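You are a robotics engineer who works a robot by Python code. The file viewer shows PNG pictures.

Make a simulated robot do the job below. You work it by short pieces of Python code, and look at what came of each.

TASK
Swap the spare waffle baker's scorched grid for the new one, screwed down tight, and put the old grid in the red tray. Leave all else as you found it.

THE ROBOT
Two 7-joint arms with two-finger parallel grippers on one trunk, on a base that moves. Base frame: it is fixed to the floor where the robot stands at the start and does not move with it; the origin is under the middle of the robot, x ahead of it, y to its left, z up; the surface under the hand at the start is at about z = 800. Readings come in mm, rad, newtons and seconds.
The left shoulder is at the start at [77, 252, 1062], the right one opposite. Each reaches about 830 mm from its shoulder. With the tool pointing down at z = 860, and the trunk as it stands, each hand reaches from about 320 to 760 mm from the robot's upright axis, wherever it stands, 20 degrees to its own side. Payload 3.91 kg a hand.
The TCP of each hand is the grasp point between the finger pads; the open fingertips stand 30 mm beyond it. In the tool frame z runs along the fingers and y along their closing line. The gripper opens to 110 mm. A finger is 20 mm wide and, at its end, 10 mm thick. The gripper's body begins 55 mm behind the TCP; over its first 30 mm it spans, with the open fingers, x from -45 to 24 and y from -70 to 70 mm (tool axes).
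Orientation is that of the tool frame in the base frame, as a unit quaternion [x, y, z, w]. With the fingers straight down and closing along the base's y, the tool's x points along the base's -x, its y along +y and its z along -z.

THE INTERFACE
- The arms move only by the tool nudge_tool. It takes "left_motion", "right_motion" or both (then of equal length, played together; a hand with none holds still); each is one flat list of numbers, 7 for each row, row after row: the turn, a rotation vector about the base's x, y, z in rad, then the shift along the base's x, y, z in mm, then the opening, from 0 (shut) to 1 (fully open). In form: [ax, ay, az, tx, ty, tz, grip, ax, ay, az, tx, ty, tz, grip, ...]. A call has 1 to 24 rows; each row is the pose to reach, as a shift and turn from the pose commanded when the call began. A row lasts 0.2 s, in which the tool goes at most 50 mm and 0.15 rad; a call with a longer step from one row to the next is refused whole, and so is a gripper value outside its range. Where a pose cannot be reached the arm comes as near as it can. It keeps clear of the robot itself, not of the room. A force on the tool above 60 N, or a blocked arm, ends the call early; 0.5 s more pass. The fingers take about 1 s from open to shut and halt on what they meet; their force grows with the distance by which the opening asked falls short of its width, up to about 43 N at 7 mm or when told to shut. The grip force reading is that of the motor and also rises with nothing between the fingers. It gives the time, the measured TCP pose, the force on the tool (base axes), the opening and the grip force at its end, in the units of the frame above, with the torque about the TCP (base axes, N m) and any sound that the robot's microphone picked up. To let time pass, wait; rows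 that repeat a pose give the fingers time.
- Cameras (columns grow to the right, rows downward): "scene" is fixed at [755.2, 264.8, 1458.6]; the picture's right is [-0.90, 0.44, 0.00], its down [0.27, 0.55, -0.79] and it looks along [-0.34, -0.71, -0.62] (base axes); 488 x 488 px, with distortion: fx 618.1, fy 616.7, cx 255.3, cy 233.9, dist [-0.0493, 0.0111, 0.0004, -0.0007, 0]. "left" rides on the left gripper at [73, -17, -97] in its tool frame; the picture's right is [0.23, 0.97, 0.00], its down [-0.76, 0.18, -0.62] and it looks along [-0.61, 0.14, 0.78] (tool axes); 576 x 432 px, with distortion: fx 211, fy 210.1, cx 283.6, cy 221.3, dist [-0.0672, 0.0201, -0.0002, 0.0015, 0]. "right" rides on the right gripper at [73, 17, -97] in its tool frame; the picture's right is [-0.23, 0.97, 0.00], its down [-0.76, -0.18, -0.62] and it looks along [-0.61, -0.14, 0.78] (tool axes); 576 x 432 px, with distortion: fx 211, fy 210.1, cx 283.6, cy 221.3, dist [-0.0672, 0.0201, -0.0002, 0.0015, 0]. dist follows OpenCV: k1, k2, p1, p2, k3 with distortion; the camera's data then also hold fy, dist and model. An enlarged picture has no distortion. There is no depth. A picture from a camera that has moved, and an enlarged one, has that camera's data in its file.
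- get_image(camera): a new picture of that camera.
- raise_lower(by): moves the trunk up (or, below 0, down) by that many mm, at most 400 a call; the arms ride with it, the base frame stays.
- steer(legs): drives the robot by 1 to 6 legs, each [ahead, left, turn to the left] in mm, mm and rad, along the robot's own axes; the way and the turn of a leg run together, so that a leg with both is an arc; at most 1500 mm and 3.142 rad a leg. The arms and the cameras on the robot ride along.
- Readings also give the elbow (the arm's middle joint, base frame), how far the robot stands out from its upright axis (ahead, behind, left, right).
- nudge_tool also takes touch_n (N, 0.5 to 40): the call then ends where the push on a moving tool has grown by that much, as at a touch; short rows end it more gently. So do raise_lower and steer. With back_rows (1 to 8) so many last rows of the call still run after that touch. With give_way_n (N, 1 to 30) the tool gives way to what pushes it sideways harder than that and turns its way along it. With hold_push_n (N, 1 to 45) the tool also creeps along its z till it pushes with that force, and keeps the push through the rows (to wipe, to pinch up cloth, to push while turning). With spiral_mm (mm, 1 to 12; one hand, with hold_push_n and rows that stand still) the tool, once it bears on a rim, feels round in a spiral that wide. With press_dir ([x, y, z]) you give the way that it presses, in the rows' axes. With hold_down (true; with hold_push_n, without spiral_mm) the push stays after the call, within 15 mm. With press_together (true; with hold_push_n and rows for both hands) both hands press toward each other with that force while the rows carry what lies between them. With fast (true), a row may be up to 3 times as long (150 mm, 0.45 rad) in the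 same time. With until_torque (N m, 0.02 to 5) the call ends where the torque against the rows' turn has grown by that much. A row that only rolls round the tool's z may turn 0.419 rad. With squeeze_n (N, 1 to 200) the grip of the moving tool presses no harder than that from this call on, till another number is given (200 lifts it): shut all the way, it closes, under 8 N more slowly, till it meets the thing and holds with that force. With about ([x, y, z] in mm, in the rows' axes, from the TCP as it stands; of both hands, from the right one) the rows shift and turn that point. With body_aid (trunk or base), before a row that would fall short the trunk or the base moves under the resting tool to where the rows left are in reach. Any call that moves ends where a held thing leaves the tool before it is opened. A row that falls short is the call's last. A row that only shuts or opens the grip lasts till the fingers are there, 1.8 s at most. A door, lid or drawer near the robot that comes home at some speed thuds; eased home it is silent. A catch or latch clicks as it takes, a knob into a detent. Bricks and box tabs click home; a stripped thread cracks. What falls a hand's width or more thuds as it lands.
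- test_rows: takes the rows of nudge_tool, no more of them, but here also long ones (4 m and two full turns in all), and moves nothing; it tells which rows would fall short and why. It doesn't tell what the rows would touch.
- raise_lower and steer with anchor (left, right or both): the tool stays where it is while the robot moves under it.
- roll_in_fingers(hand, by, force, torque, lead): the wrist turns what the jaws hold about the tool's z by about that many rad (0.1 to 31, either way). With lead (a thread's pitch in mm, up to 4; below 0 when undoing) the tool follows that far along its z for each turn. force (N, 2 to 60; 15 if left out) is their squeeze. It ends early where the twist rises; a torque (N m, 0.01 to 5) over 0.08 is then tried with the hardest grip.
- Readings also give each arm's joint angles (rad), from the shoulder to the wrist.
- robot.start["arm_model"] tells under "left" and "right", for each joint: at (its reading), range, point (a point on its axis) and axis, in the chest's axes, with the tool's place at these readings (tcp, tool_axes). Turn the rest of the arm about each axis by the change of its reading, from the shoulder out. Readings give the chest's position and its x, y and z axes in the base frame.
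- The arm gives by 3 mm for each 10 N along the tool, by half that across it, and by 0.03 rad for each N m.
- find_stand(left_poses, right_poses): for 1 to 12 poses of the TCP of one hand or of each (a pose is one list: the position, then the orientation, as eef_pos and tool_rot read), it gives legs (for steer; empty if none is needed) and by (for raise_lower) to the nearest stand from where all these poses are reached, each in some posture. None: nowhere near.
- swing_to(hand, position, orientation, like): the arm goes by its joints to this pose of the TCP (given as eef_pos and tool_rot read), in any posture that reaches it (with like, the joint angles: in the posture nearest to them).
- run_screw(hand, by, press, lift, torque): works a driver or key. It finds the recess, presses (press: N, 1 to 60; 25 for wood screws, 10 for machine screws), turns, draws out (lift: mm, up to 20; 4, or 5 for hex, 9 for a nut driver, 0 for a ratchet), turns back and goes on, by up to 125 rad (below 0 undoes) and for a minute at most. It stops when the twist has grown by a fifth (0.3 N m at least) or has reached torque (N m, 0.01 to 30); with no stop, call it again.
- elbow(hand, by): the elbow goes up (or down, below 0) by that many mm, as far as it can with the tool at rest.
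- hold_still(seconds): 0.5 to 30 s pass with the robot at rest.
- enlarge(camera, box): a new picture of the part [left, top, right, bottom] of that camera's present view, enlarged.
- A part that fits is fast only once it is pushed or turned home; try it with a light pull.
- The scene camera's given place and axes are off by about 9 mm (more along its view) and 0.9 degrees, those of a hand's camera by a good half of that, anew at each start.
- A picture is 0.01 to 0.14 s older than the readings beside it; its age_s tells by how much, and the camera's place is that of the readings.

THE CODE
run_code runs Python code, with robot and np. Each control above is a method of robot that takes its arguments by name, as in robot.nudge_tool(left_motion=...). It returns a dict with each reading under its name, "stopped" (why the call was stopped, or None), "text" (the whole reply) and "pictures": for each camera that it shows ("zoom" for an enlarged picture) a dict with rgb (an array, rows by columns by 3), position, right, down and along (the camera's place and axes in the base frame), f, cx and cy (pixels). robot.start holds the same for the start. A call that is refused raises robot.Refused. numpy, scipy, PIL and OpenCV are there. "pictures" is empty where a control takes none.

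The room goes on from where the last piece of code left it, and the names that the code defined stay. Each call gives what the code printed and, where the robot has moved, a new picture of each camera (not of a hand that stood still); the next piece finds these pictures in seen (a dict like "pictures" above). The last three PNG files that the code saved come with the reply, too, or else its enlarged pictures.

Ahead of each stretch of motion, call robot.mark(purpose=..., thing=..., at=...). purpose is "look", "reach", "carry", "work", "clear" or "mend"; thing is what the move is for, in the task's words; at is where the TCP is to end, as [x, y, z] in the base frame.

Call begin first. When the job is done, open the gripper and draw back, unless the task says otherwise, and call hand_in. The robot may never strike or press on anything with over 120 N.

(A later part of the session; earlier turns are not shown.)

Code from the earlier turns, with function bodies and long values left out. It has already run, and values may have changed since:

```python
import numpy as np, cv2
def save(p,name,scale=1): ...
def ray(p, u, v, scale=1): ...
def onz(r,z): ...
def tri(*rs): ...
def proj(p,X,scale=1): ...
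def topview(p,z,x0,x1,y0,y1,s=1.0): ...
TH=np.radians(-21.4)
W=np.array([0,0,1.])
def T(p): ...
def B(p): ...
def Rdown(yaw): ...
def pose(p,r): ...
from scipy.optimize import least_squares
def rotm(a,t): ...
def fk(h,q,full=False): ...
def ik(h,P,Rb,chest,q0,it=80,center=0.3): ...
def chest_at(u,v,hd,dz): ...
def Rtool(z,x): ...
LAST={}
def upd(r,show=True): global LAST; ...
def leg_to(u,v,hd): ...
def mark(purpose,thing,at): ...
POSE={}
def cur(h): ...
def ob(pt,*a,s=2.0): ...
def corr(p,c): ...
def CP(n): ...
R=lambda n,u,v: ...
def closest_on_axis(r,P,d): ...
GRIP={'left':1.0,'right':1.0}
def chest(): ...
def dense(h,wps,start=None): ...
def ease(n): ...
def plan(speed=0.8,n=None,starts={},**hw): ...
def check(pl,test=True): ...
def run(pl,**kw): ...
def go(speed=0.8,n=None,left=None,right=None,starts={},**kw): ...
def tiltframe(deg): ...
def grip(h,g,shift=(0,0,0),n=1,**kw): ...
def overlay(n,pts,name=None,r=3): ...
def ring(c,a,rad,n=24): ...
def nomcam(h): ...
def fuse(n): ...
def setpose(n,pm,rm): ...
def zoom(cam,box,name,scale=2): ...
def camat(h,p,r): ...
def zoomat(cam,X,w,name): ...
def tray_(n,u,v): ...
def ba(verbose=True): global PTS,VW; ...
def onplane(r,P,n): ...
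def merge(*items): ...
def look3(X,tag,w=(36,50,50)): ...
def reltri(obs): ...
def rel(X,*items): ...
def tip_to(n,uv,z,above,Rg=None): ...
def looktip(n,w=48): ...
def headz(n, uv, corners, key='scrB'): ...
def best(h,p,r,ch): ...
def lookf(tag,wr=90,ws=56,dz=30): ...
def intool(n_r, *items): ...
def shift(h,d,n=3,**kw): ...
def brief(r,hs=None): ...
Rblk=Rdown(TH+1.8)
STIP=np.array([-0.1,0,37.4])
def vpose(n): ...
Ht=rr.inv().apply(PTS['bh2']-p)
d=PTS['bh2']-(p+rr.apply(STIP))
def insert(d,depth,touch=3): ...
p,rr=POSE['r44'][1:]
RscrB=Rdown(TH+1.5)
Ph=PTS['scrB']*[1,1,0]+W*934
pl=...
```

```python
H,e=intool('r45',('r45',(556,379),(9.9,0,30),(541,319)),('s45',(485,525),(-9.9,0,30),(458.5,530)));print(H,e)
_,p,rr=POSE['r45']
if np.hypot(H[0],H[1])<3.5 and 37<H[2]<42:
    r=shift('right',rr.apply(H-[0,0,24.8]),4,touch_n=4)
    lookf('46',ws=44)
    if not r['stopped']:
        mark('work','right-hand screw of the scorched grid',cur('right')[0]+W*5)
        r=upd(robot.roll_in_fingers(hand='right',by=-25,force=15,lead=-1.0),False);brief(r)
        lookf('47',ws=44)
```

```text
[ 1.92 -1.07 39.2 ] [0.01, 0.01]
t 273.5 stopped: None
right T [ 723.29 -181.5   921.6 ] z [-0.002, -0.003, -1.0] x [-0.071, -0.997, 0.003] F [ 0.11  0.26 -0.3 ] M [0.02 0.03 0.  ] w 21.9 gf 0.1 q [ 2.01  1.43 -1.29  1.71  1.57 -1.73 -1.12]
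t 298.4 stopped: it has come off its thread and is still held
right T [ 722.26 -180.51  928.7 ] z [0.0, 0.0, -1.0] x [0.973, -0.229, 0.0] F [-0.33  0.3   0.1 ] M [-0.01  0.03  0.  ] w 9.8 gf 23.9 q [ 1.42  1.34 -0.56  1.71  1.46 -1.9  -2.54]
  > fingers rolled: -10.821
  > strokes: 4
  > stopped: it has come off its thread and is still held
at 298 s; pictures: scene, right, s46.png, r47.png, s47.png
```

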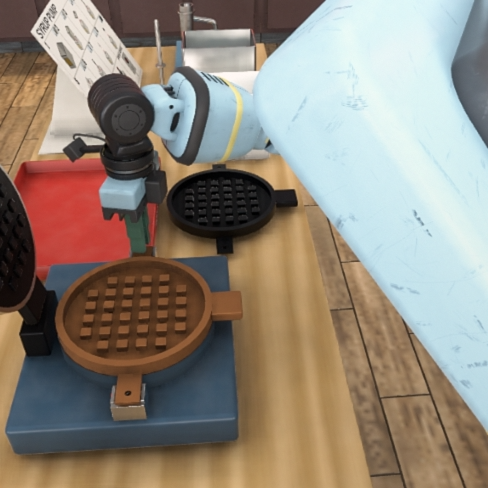

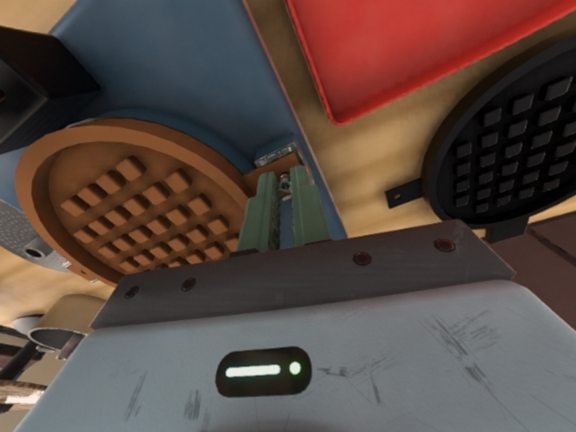

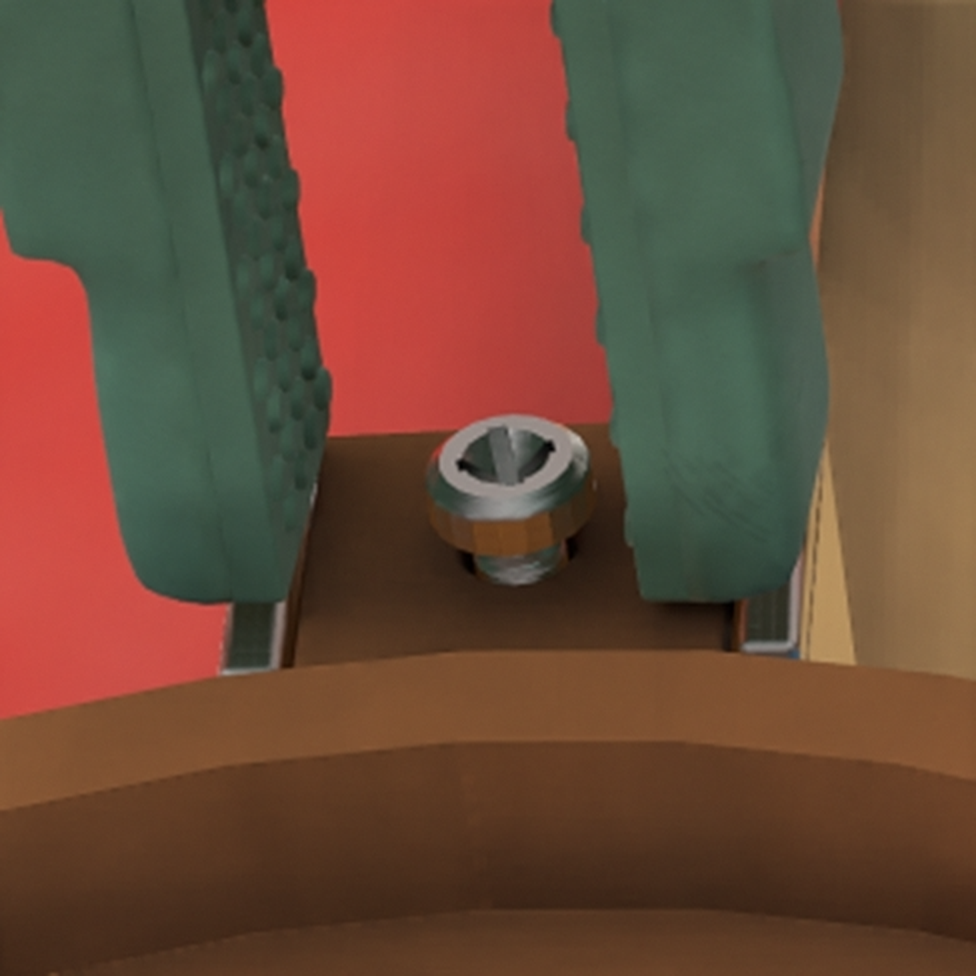

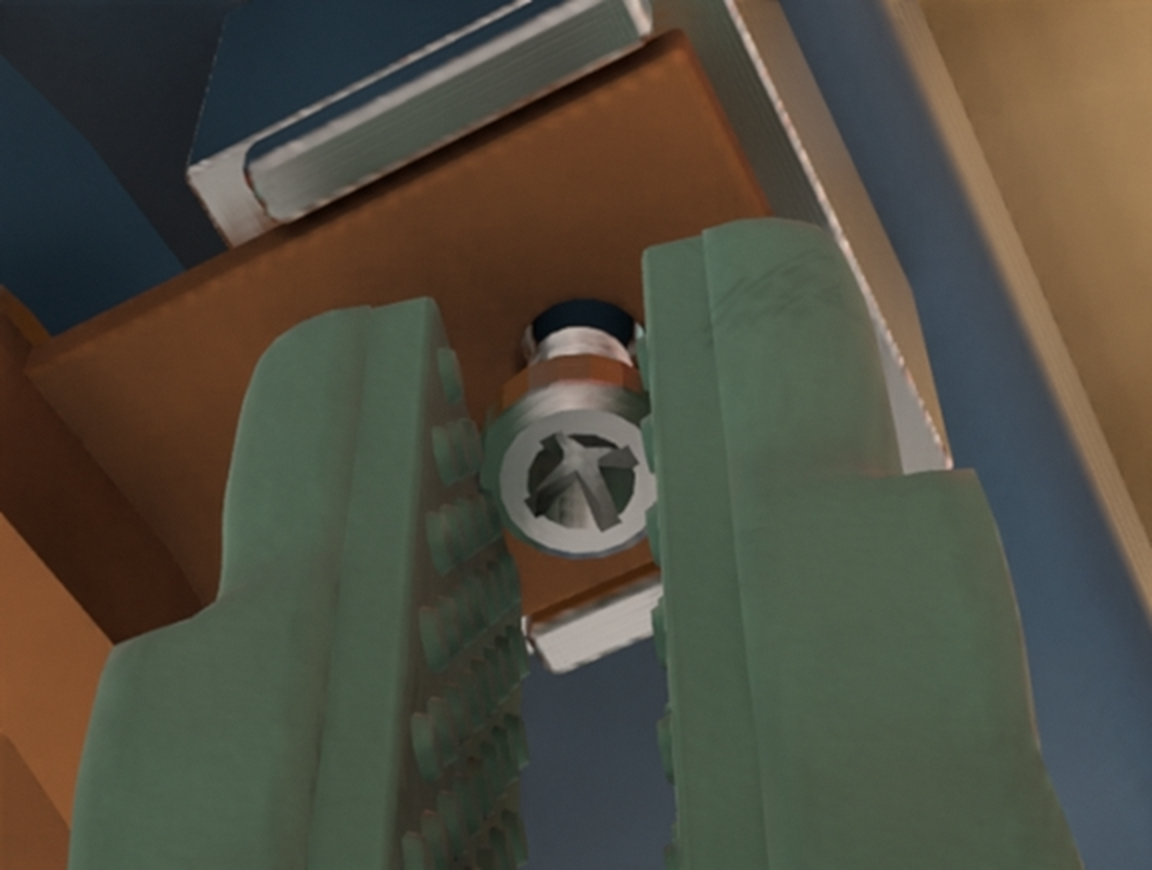

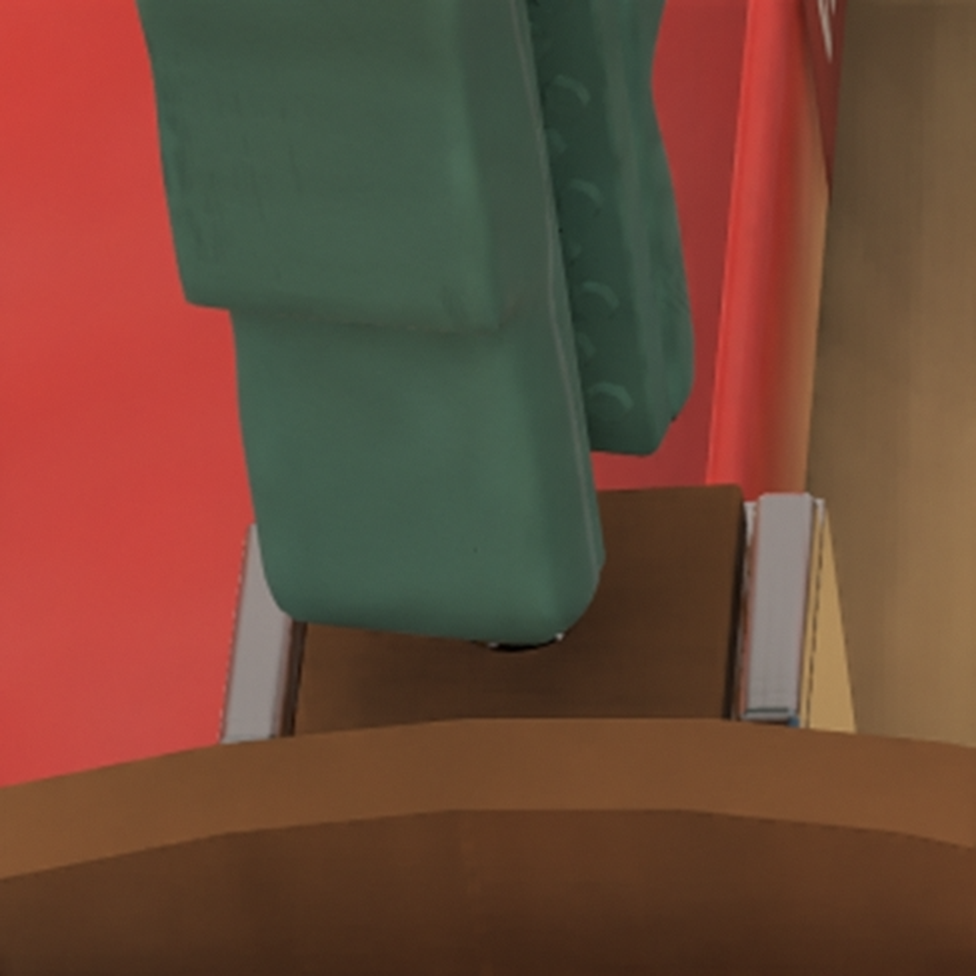

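```python
GRIP['right']=0.0
p,rr=POSE['r47'][1:]
Ph=PTS['bh1']+W*(12+37.4)
pl=plan(speed=0.95,right=[(p+W*24,None),(B([695,-130,972]),Rdown(TH+2.45)),(B([695,0,972]),Rdown(TH+2.0)),(B([745,110,968]),Rblk),(B([845,205,935]),Rblk),(Ph+W*22,Rblk),(Ph,Rblk)],starts={'right':(p,rr)});check(pl,False)
t=robot.test_rows(**pl[0])['text'];print(t)
print([T(a).round().tolist() for a,b,g in pl[1]['right']])
if 'every row' in t:
    mark('carry','right-hand screw to the white block',PTS['bh1']+W*32)
    r=run(pl,squeeze_n=21)
    zoom('right',[215,105,355,210],'r48')
```

```text
right 21 rows; margin 0.17 err 0.0 [ 2.13  0.15 -1.62  0.77  1.6  -1.54 -1.08] [ 656.04   65.08 1061.33]
every row is in reach
[[723.0, -180.0, 940.0], [723.0, -180.0, 954.0], [719.0, -177.0, 961.0], [710.0, -166.0, 967.0], [700.0, -149.0, 971.0], [695.0, -131.0, 972.0], [695.0, -106.0, 972.0], [695.0, -72.0, 972.0], [695.0, -33.0, 972.0], [695.0, 4.0, 972.0], [704.0, 40.0, 971.0], [723.0, 77.0, 970.0], [745.0, 110.0, 968.0], [769.0, 139.0, 963.0], [797.0, 166.0, 955.0], [827.0, 191.0, 943.0], [856.0, 213.0, 930.0], [890.0, 236.0, 910.0], [905.0, 245.0, 890.0], [906.0, 246.0, 873.0], [906.0, 246.0, 862.0]]
t 303.1 stopped: None
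right T [904.7  245.21 860.1 ] z [0.001, -0.003, -1.0] x [0.224, -0.975, 0.003] F [0.21 0.3  0.  ] M [ 0.01 -0.03  0.01] w 9.8 gf 24.4 q [ 2.06  0.16 -1.44  0.8   1.44 -1.6  -1.06]
at 303 s; pictures: scene, right, r48.png
```

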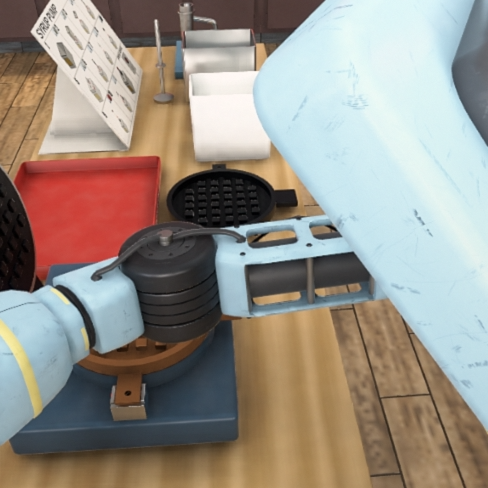

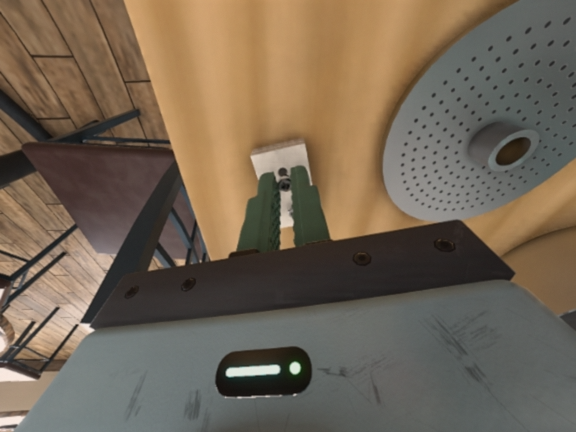

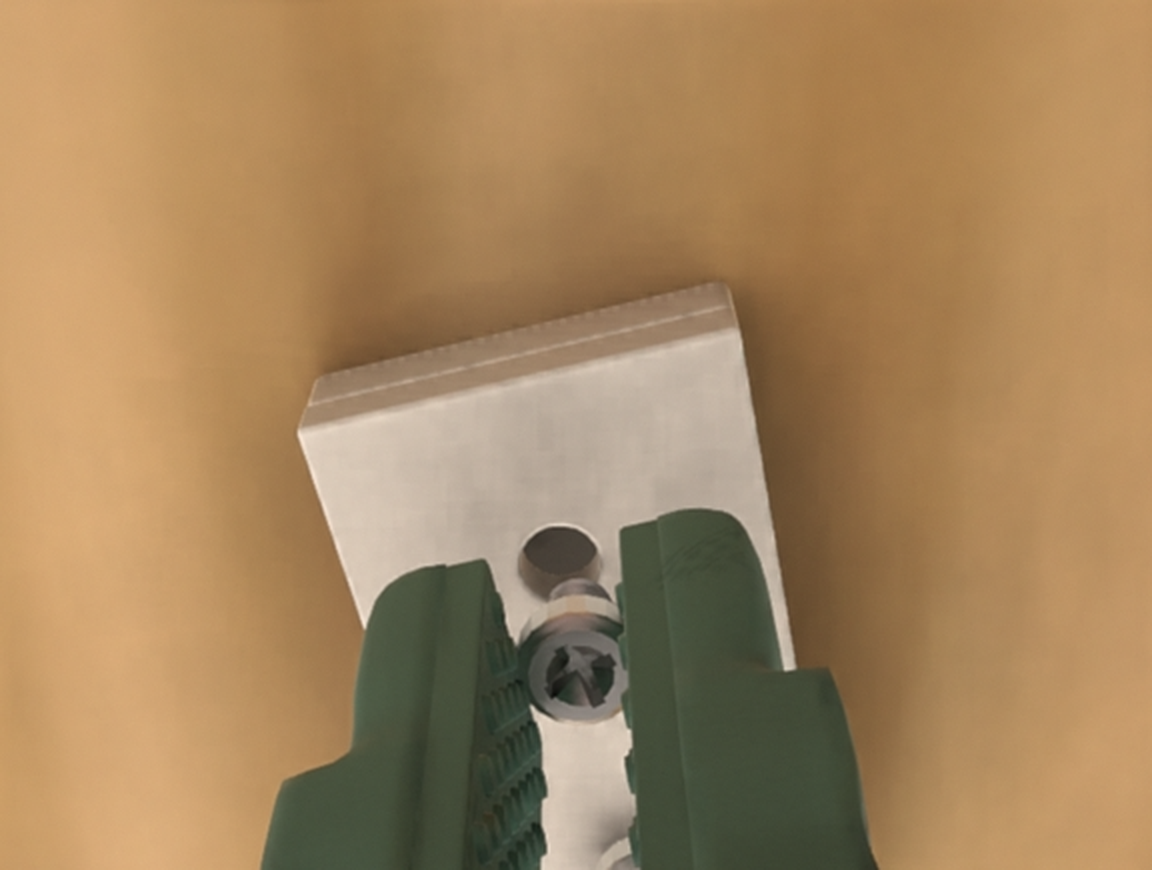

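```python
def locate(n,pts,sig=0.8,spx=1.5):
    # refine the tool position of view n from known points {name or xyz: uv}
    h,p,rr=POSE[n];c=CP(n)
    def f(x):
        q=dict(c);q['position']=c['position']+x
        return np.concatenate([(proj(q,PTS[k] if isinstance(k,str) else np.array(k),2)-uv)/spx for k,uv in pts.items()]+[x/sig])
    s=least_squares(f,np.zeros(3));print('view shift',T(s.x),'res',s.fun[:-3])
    return p+s.x,rr
p,rr=locate('r43',{'bh1':(514,421),'bc3':(705,125),'bc4':(221,257)},sig=3);print('parked A at',T(p),T(p+rr.apply(STIP)-PTS['bh2']));PARK_A=(p,rr)
p,rr=locate('r48',{'bh1':(559,562),'bc3':(739,330),'bc4':(297,431)},sig=1.2)
d=PTS['bh1']-(p+rr.apply([0.05,0,37.5]));print(T(d))
if np.hypot(*d[:2])<3:
    r=insert(d,6.4)
    zoom('right',[215,105,355,210],'r49')
```

```text
view shift [ 0.39  0.46 -0.64] res [ 0.51  0.57 -0.31  0.64 -0.15 -1.21]
parked A at [897.19 279.36 845.14] [-1.06 -1.16 -4.97]
view shift [-0.09  0.43 -0.07] res [ 0.38  1.22 -0.87 -1.05  0.55 -0.05]
[ 1.76  0.55 -9.65]
t 305.6 stopped: None
right T [906.27 246.69 846.5 ] z [0.002, -0.001, -1.0] x [0.227, -0.974, 0.001] F [-0.21 -0.3   0.7 ] M [ 0.    0.   -0.03] w 9.8 gf 23.8 q [ 2.04  0.14 -1.45  0.77  1.42 -1.58 -1.08]
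at 306 s; pictures: scene, right, r49.png
```

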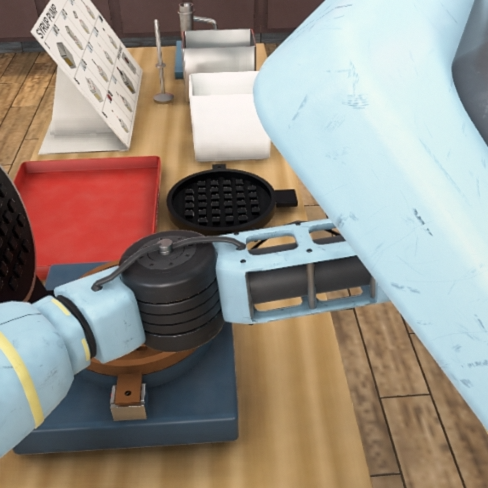

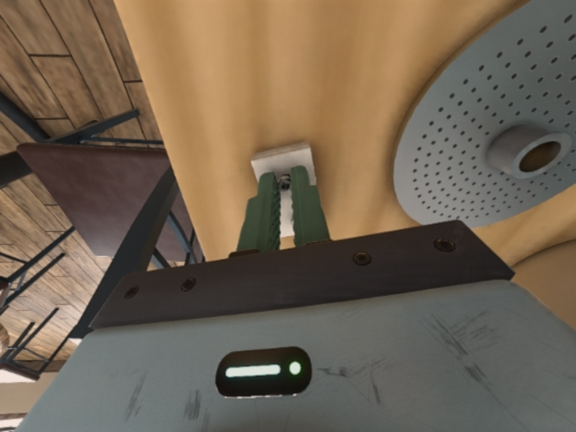

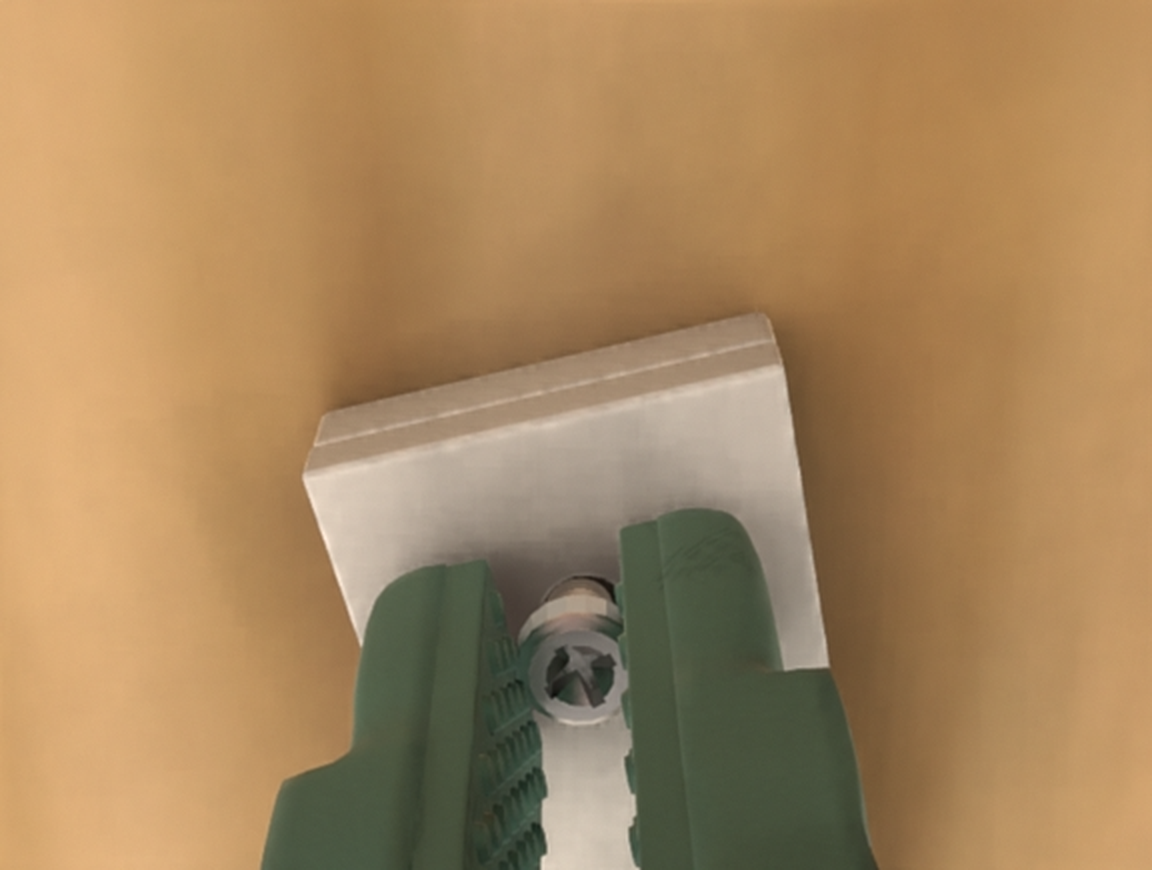

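```python
p,rr=locate('r49',{'bc3':(783,364),'bc4':(303,475)},sig=2);print(T(p),T(p+rr.apply([0.05,0,37.5])-PTS['bh1']))
zoom('right',[261,162,309,198],'r50')
_,p2,r2=POSE['r50']
overlay('r50',ring(PTS['bh1']-(p-p2),W,3.7)+ring(p2+r2.apply([0,0,37.5]),W,2.9,12)+ring(p2+r2.apply([0,0,25]),W,4.3,12))
```

```text
view shift [ 0.78  0.01 -0.89] res [ 0.03  0.6  -0.06 -0.65]
[906.59 247.05 845.98] [ 0.53  1.31 -4.45]
at 306 s; pictures: r50.png, r50_o.png
```

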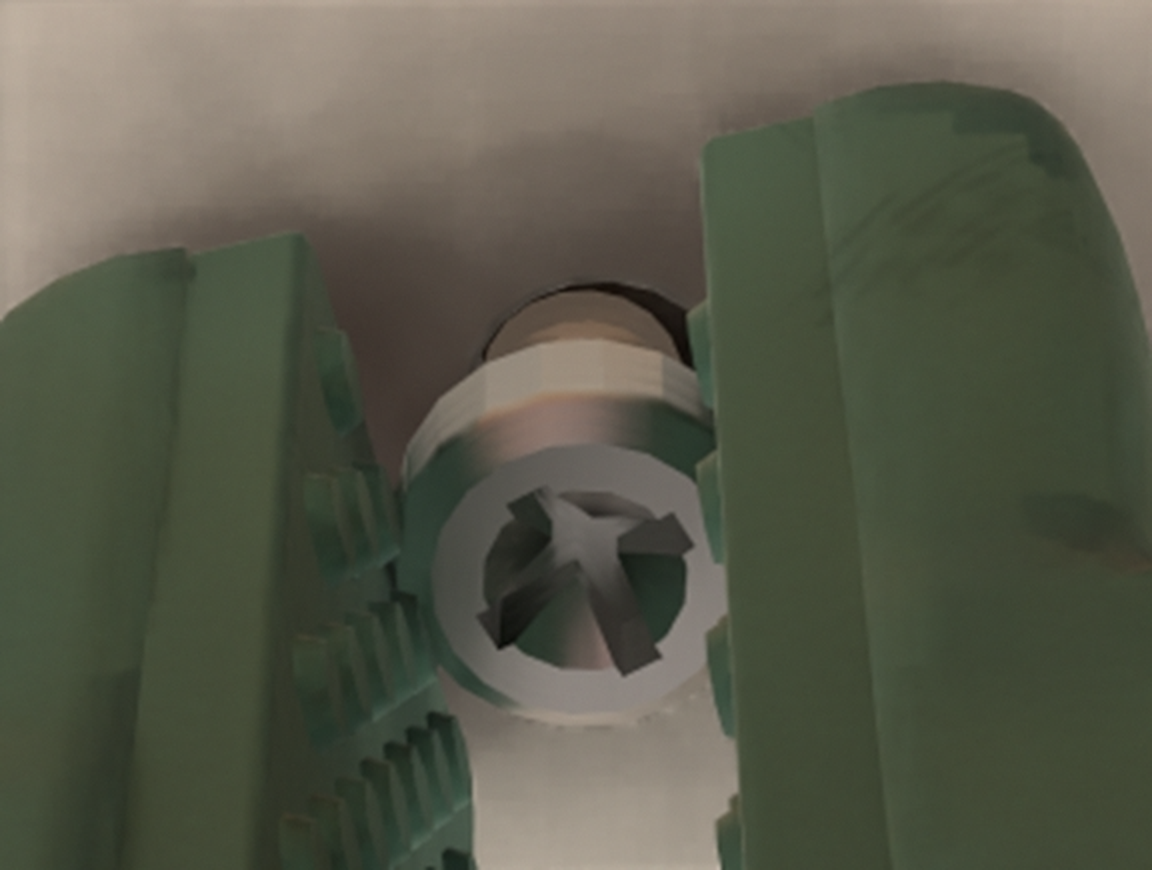

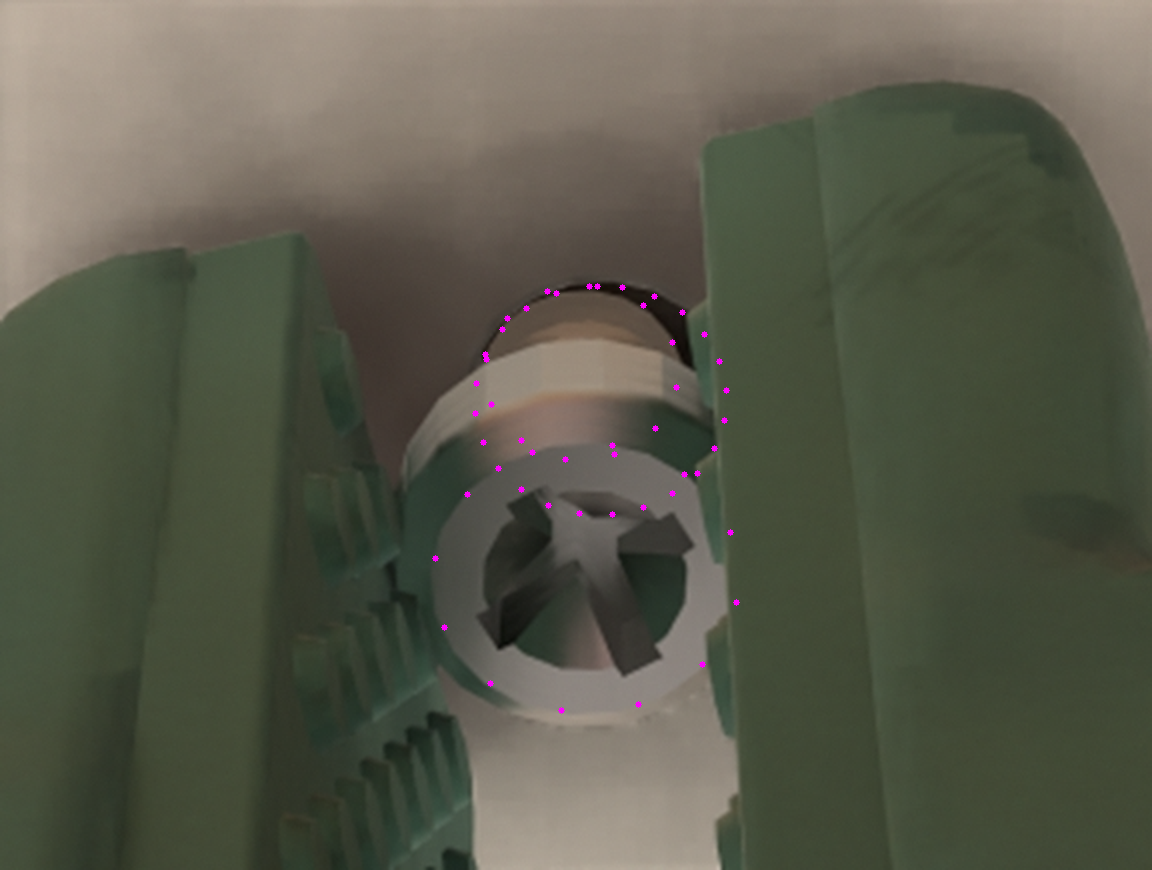

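```python
r=shift('right',B([-0.3,-0.6,-1.6]),2,touch_n=3)
zoom('right',[215,105,355,210],'r51')
mark('clear','right-hand screw',cur('right')[0]+W*25)
r=grip('right',0.2)
zoom('right',[215,120,355,225],'r52')
for nm,l in (('outer right',[('z3',229,84),('l5',500,72),('l1',372,596),('l6',510,660)]),('outer left',[('z3',242,240),('l5',675,72),('l1',548,672),('l6',738,662)]),('inner left',[('z3',22,246),('l5',657,238),('l1',528,762)]),('inner right',[('z3',13,93),('l5',496,238),('l1',367,695)])):
    X,e=tri(*[R(*o) for o in l]);print(nm,T(X),e)
for nm,l in (('new outer right',[('z2',881,363),('r2',398,88),('r4',324,150)]),('new outer left',[('z2',897,436),('r2',546,104),('r4',486,70)])):
    X,e=tri(*[R(*o) for o in l]);print(nm,T(X),e)
GC=(PTS['scrA']+PTS['scrB'])/2
zoom('scene',[40,235,260,455],'s52')
overlay('s52',ring(GC*[1,1,0]+W*901,W,100,48)+ring(GC*[1,1,0]+W*901,W,89,48)+ring(GC*[1,1,0]+W*889,W,89,24),r=2)
```

```text
t 306.7 stopped: stopped in row 2 (right hand): the force on the tool changed by as much as was asked; the commanded pose now lies on the row's line, as far along as the tool got
right T [906.14 246.74 846.5 ] z [0.004, -0.002, -1.0] x [0.227, -0.974, 0.003] F [0.47 0.18 0.9 ] M [ 0.   -0.03  0.02] w 9.8 gf 24.0 q [ 2.04  0.14 -1.44  0.77  1.42 -1.58 -1.08]
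  > stopped in row 2 (right hand): the force on the tool changed by as much as was asked; the commanded pose now lies on the row's line, as far along as the tool got
t 307.2 stopped: None
right T [906.24 246.78 846.5 ] z [0.004, -0.002, -1.0] x [0.227, -0.974, 0.003] F [ 0.5  -0.45 -0.6 ] M [-0.03 -0.02 -0.02] w 21.5 gf 0.2 q [ 2.04  0.14 -1.44  0.77  1.42 -1.58 -1.08]
outer right [583.35 -73.46 899.05] [0.48, 0.04, 0.77, 0.89]
outer left [582.77 -31.72 898.6 ] [1.79, 0.35, 1.9, 0.4]
inner left [620.13 -31.53 899.94] [1.98, 0.4, 1.88]
inner right [621.42 -73.25 898.96] [0.56, 0.51, 0.43]
new outer right [ 466.01 -423.97  823.59] [0.81, 0.8, 0.76]
new outer left [ 465.59 -383.16  824.  ] [0.45, 1.69, 1.55]
at 307 s; pictures: scene, right, r52.png, s52.png, s52_o.png
```

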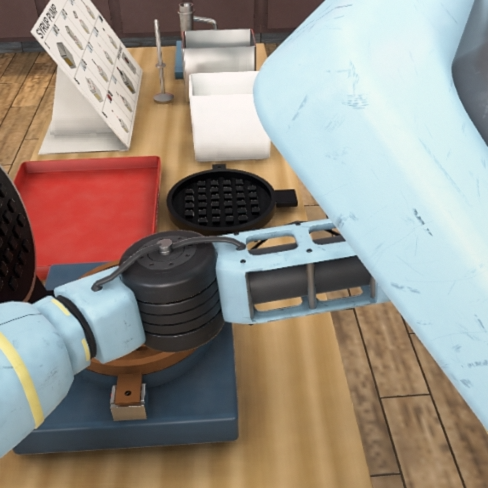

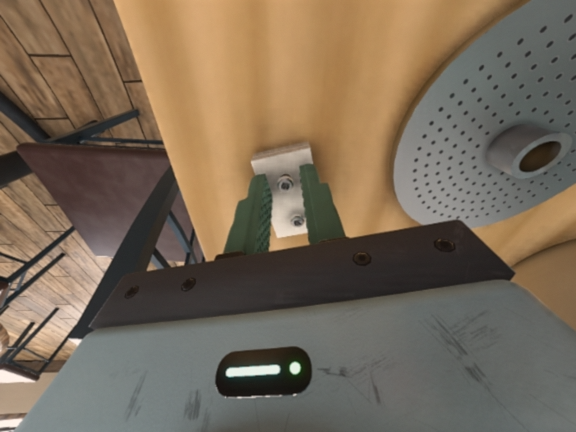

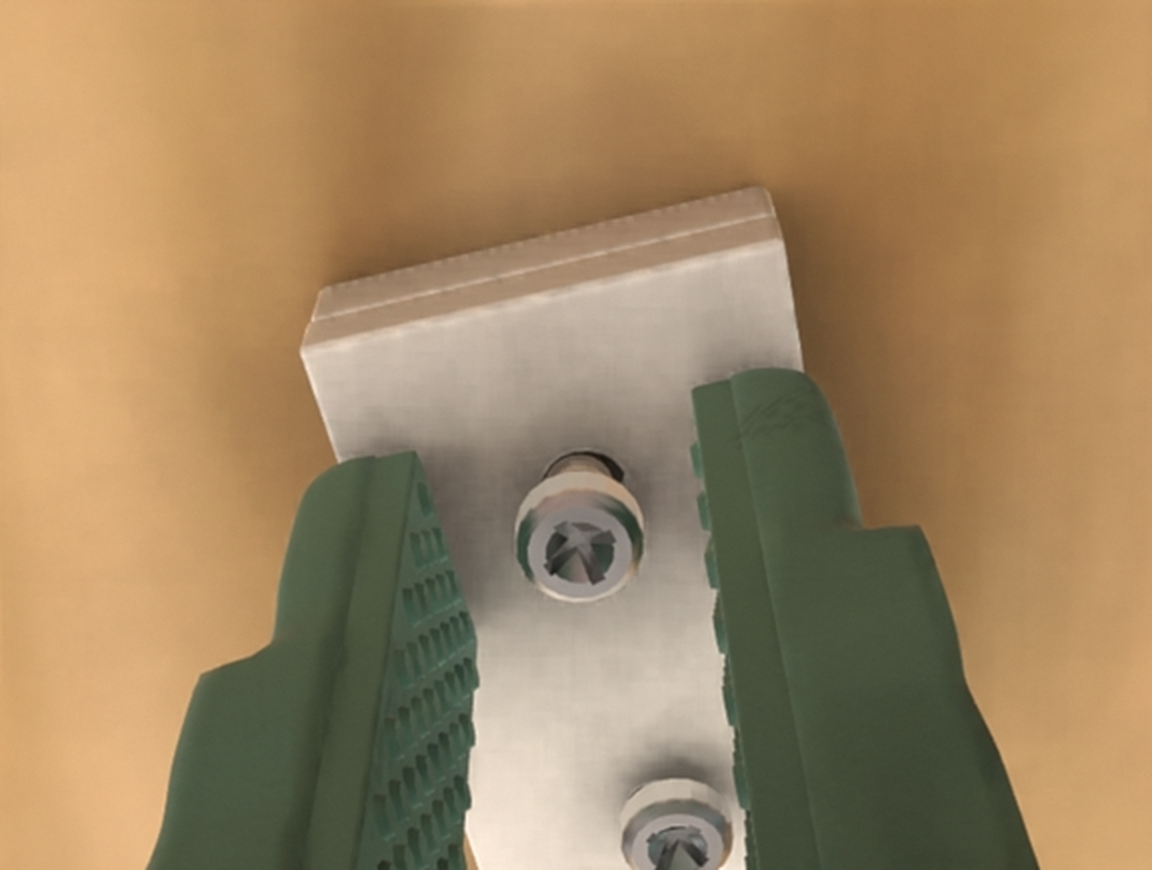

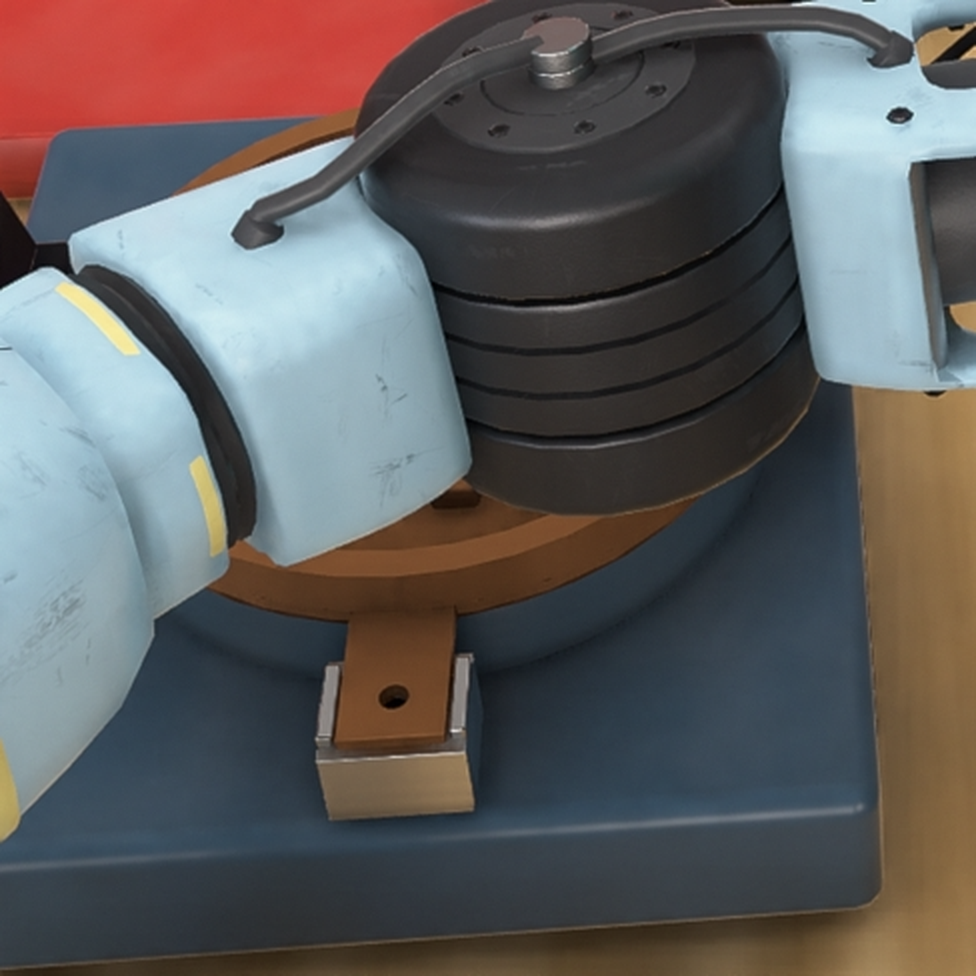

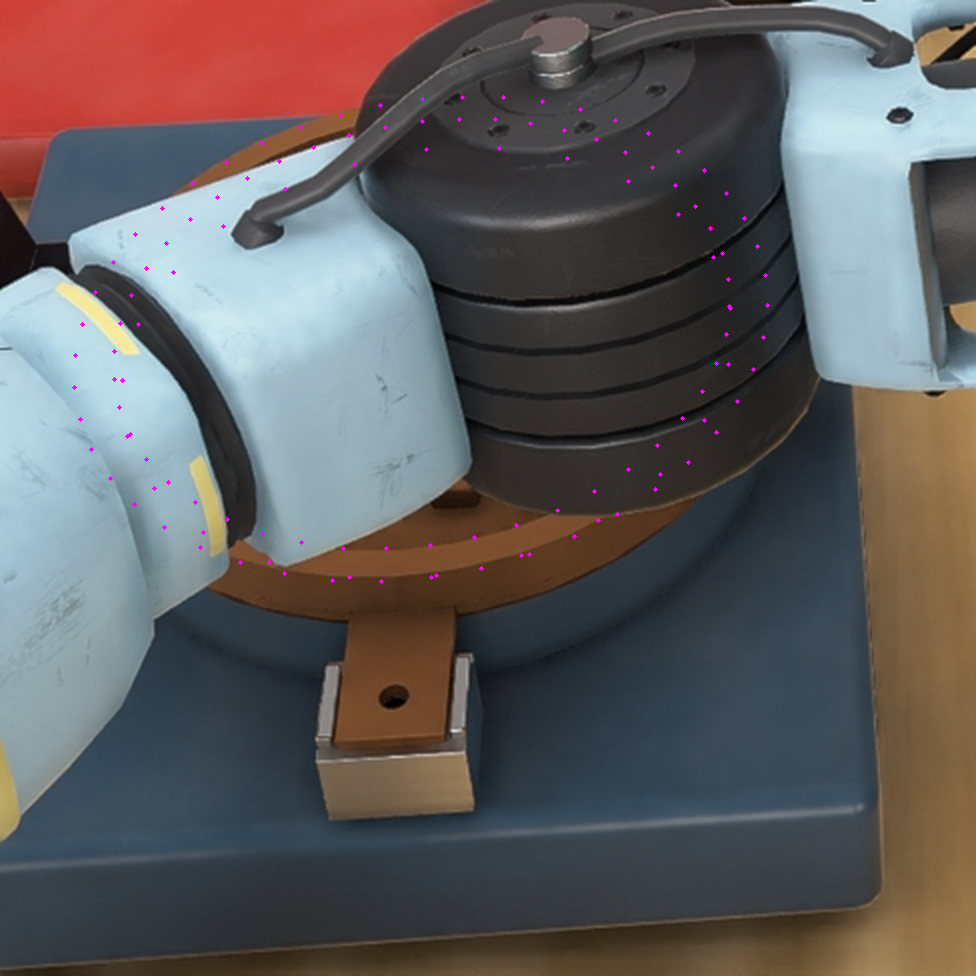

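```python
p,rr=POSE['r52'][1:];PARK_B=locate('r52',{'bc3':(781,238),'bc4':(301,351)},sig=1.2)
gdir=PTS['scrA']-PTS['scrB'];GYAW=np.arctan2(gdir[1],gdir[0])-np.pi/2;print(GYAW-TH)
Rtab=Rdown(GYAW);Ptab=B([609.5,-52.6,914])
pl=plan(speed=0.95,right=[(p+W*30,None,0.2),(B([830,190,930]),Rdown(TH+1.3),0.4),(B([700,70,968]),Rdown(TH+0.6),0.6),(Ptab+W*42,Rtab,0.6),(Ptab+W*24,Rtab,0.6)],starts={'right':(p,rr)});check(pl,False)
t=robot.test_rows(**pl[0])['text'];print(t)
print([T(a).round().tolist() for a,b,g in pl[1]['right']])
if 'every row' in t:
    mark('reach','scorched grid',Ptab)
    r=run(pl,squeeze_n=200)
    lookf('53',wr=200,ws=90,dz=40)
```

```text
view shift [ 0.6  -0.19 -0.43] res [ 0.16  1.26 -0.22 -1.35]
0.006502690260037469
right 17 rows; margin 0.2 err 0.0 [ 2.11  1.52 -1.31  2.32  1.73 -1.75  0.91] [ 402.7  -274.15 1069.92]
every row is in reach
[[906.0, 247.0, 860.0], [906.0, 247.0, 879.0], [899.0, 242.0, 895.0], [877.0, 226.0, 911.0], [850.0, 205.0, 922.0], [824.0, 185.0, 932.0], [799.0, 165.0, 943.0], [773.0, 142.0, 953.0], [746.0, 117.0, 961.0], [720.0, 91.0, 966.0], [696.0, 65.0, 968.0], [669.0, 31.0, 967.0], [641.0, -7.0, 966.0], [620.0, -38.0, 962.0], [611.0, -51.0, 958.0], [609.0, -53.0, 952.0], [609.0, -53.0, 938.0]]
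t 311.1 stopped: None
right T [610.29 -52.11 936.7 ] z [0.008, -0.0, -1.0] x [-1.0, -0.009, -0.008] F [-0.07  0.19  0.3 ] M [-0.01 -0.   -0.02] w 65.8 gf 0.1 q [ 2.03  1.52 -1.23  2.32  1.72 -1.74  0.91]
at 311 s; pictures: scene, right, r53.png, s53.png
```

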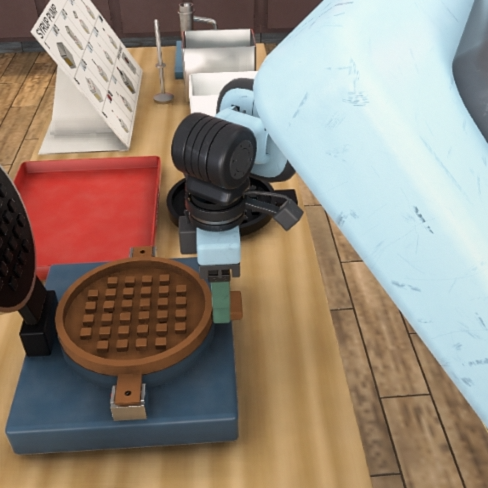

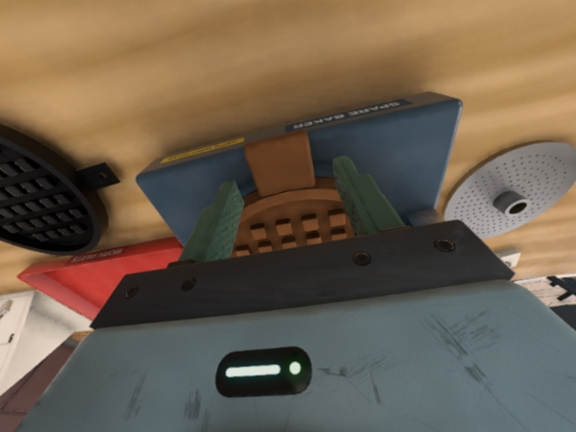

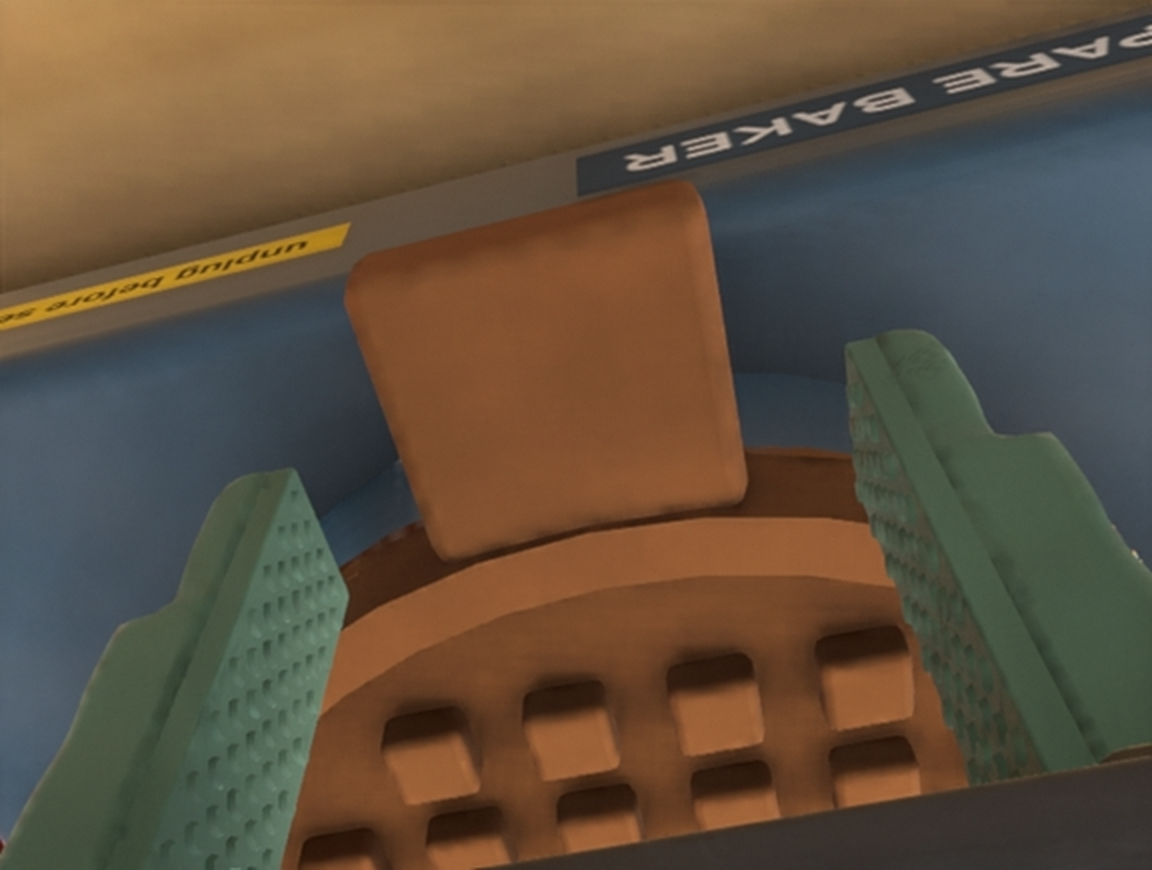

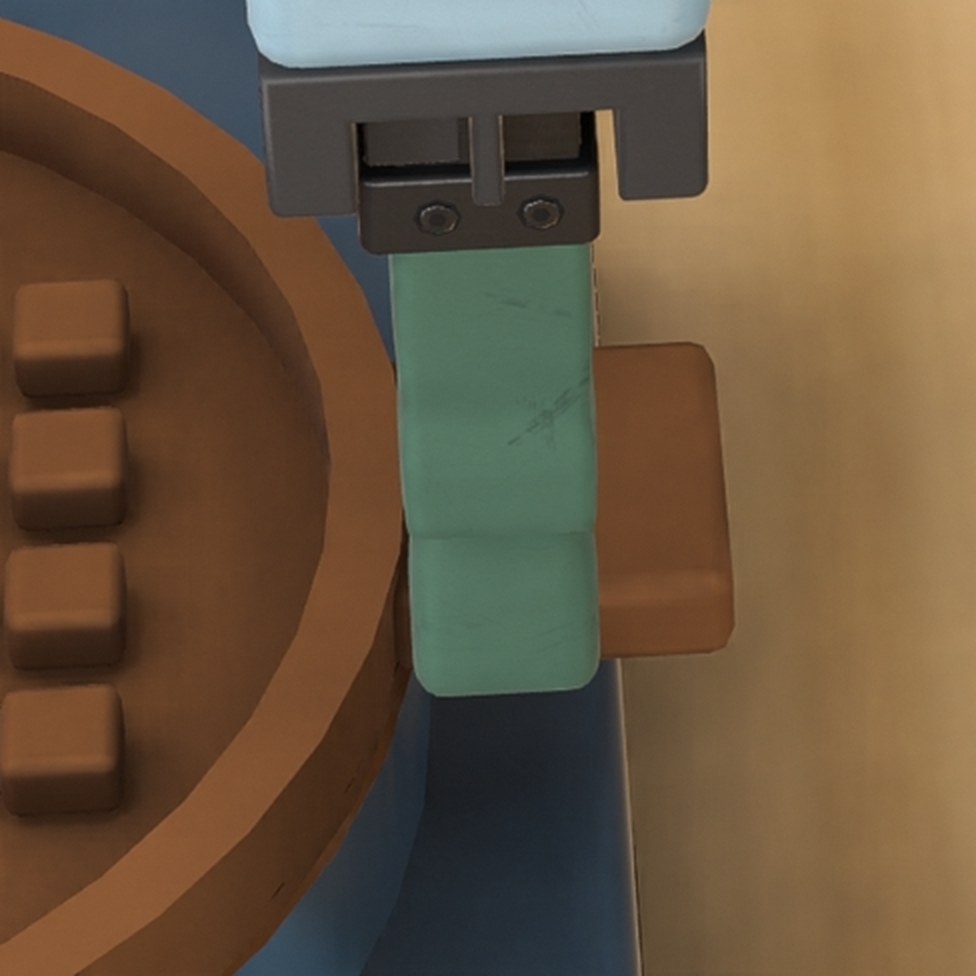

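```python
p,rr=POSE['r53'][1:]
cs=np.array([onz(R('r53',*uv),899) for uv in [(345,290),(705,205),(747,497),(443,562)]]);print(T(cs))
ct=rr.inv().apply(cs-p);print(ct)
yc=ct[:,1].mean();xin=ct[2:,0].mean()
Pg=p+rr.apply([xin+12,yc,0]);Pg[2]=914;print(T(Pg))
r=go(speed=0.2,right=[(Pg,Rtab,0.55)],starts={'right':(p,rr)})
F0=np.array(LAST['right_force']);M0=np.array(LAST['right_ft_torque'])
r=grip('right',0.0)
lookf('54',wr=200,ws=90,dz=25);GRASP_OLD=POSE['r54'][1:]
zoom('scene',[40,220,260,440],'s54b')
if 38<LAST['right_grip_width']<48:
    mark('carry','scorched grid to the red tray',B([757,-392,840]))
    rows=[]
    for z in (1.5,4,7,10,12,12,12): rows+=[0,0,0,0,0,z,0]
    r=upd(robot.nudge_tool(right_motion=rows),False);brief(r)
    zoomat('right',cur('right')[0]-W*25,200,'r55');zoom('scene',[40,220,260,440],'s55')
```

```text
[[584.69 -74.02 899.  ]
 [584.62 -31.14 899.  ]
 [623.   -31.31 899.  ]
 [623.69 -73.7  899.  ]]
[[ 26.73 -22.14  37.96]
 [ 26.4   20.74  37.98]
 [-11.97  20.21  38.26]
 [-12.27 -22.18  38.25]]
[611.06 -52.49 914.  ]
t 312.4 stopped: None
right T [610.95 -53.25 913.1 ] z [-0.002, -0.0, -1.0] x [-1.0, -0.01, 0.002] F [-0.38 -0.68  0.3 ] M [-0.    0.01 -0.03] w 61.5 gf 0.0 q [ 1.97  1.53 -1.26  2.33  1.67 -1.68  0.89]
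t 313.4 stopped: None
right T [610.99 -53.34 913.2 ] z [-0.0, 0.002, -1.0] x [-1.0, -0.001, 0.0] F [ 0.17  0.39 -0.3 ] M [-0.03 -0.    0.02] w 43.9 gf 42.8 q [ 1.97  1.53 -1.26  2.33  1.67 -1.68  0.9 ]
t 314.9 stopped: None
right T [609.66 -54.08 924.  ] z [-0.016, 0.001, -1.0] x [-1.0, -0.003, 0.016] F [ 0.33 -0.3  -5.8 ] M [ 0.01  0.41 -0.03] w 43.9 gf 43.2 q [ 1.99  1.52 -1.24  2.32  1.71 -1.72  0.9 ]
at 315 s; pictures: scene, right, s54b.png, r55.png, s55.png
```

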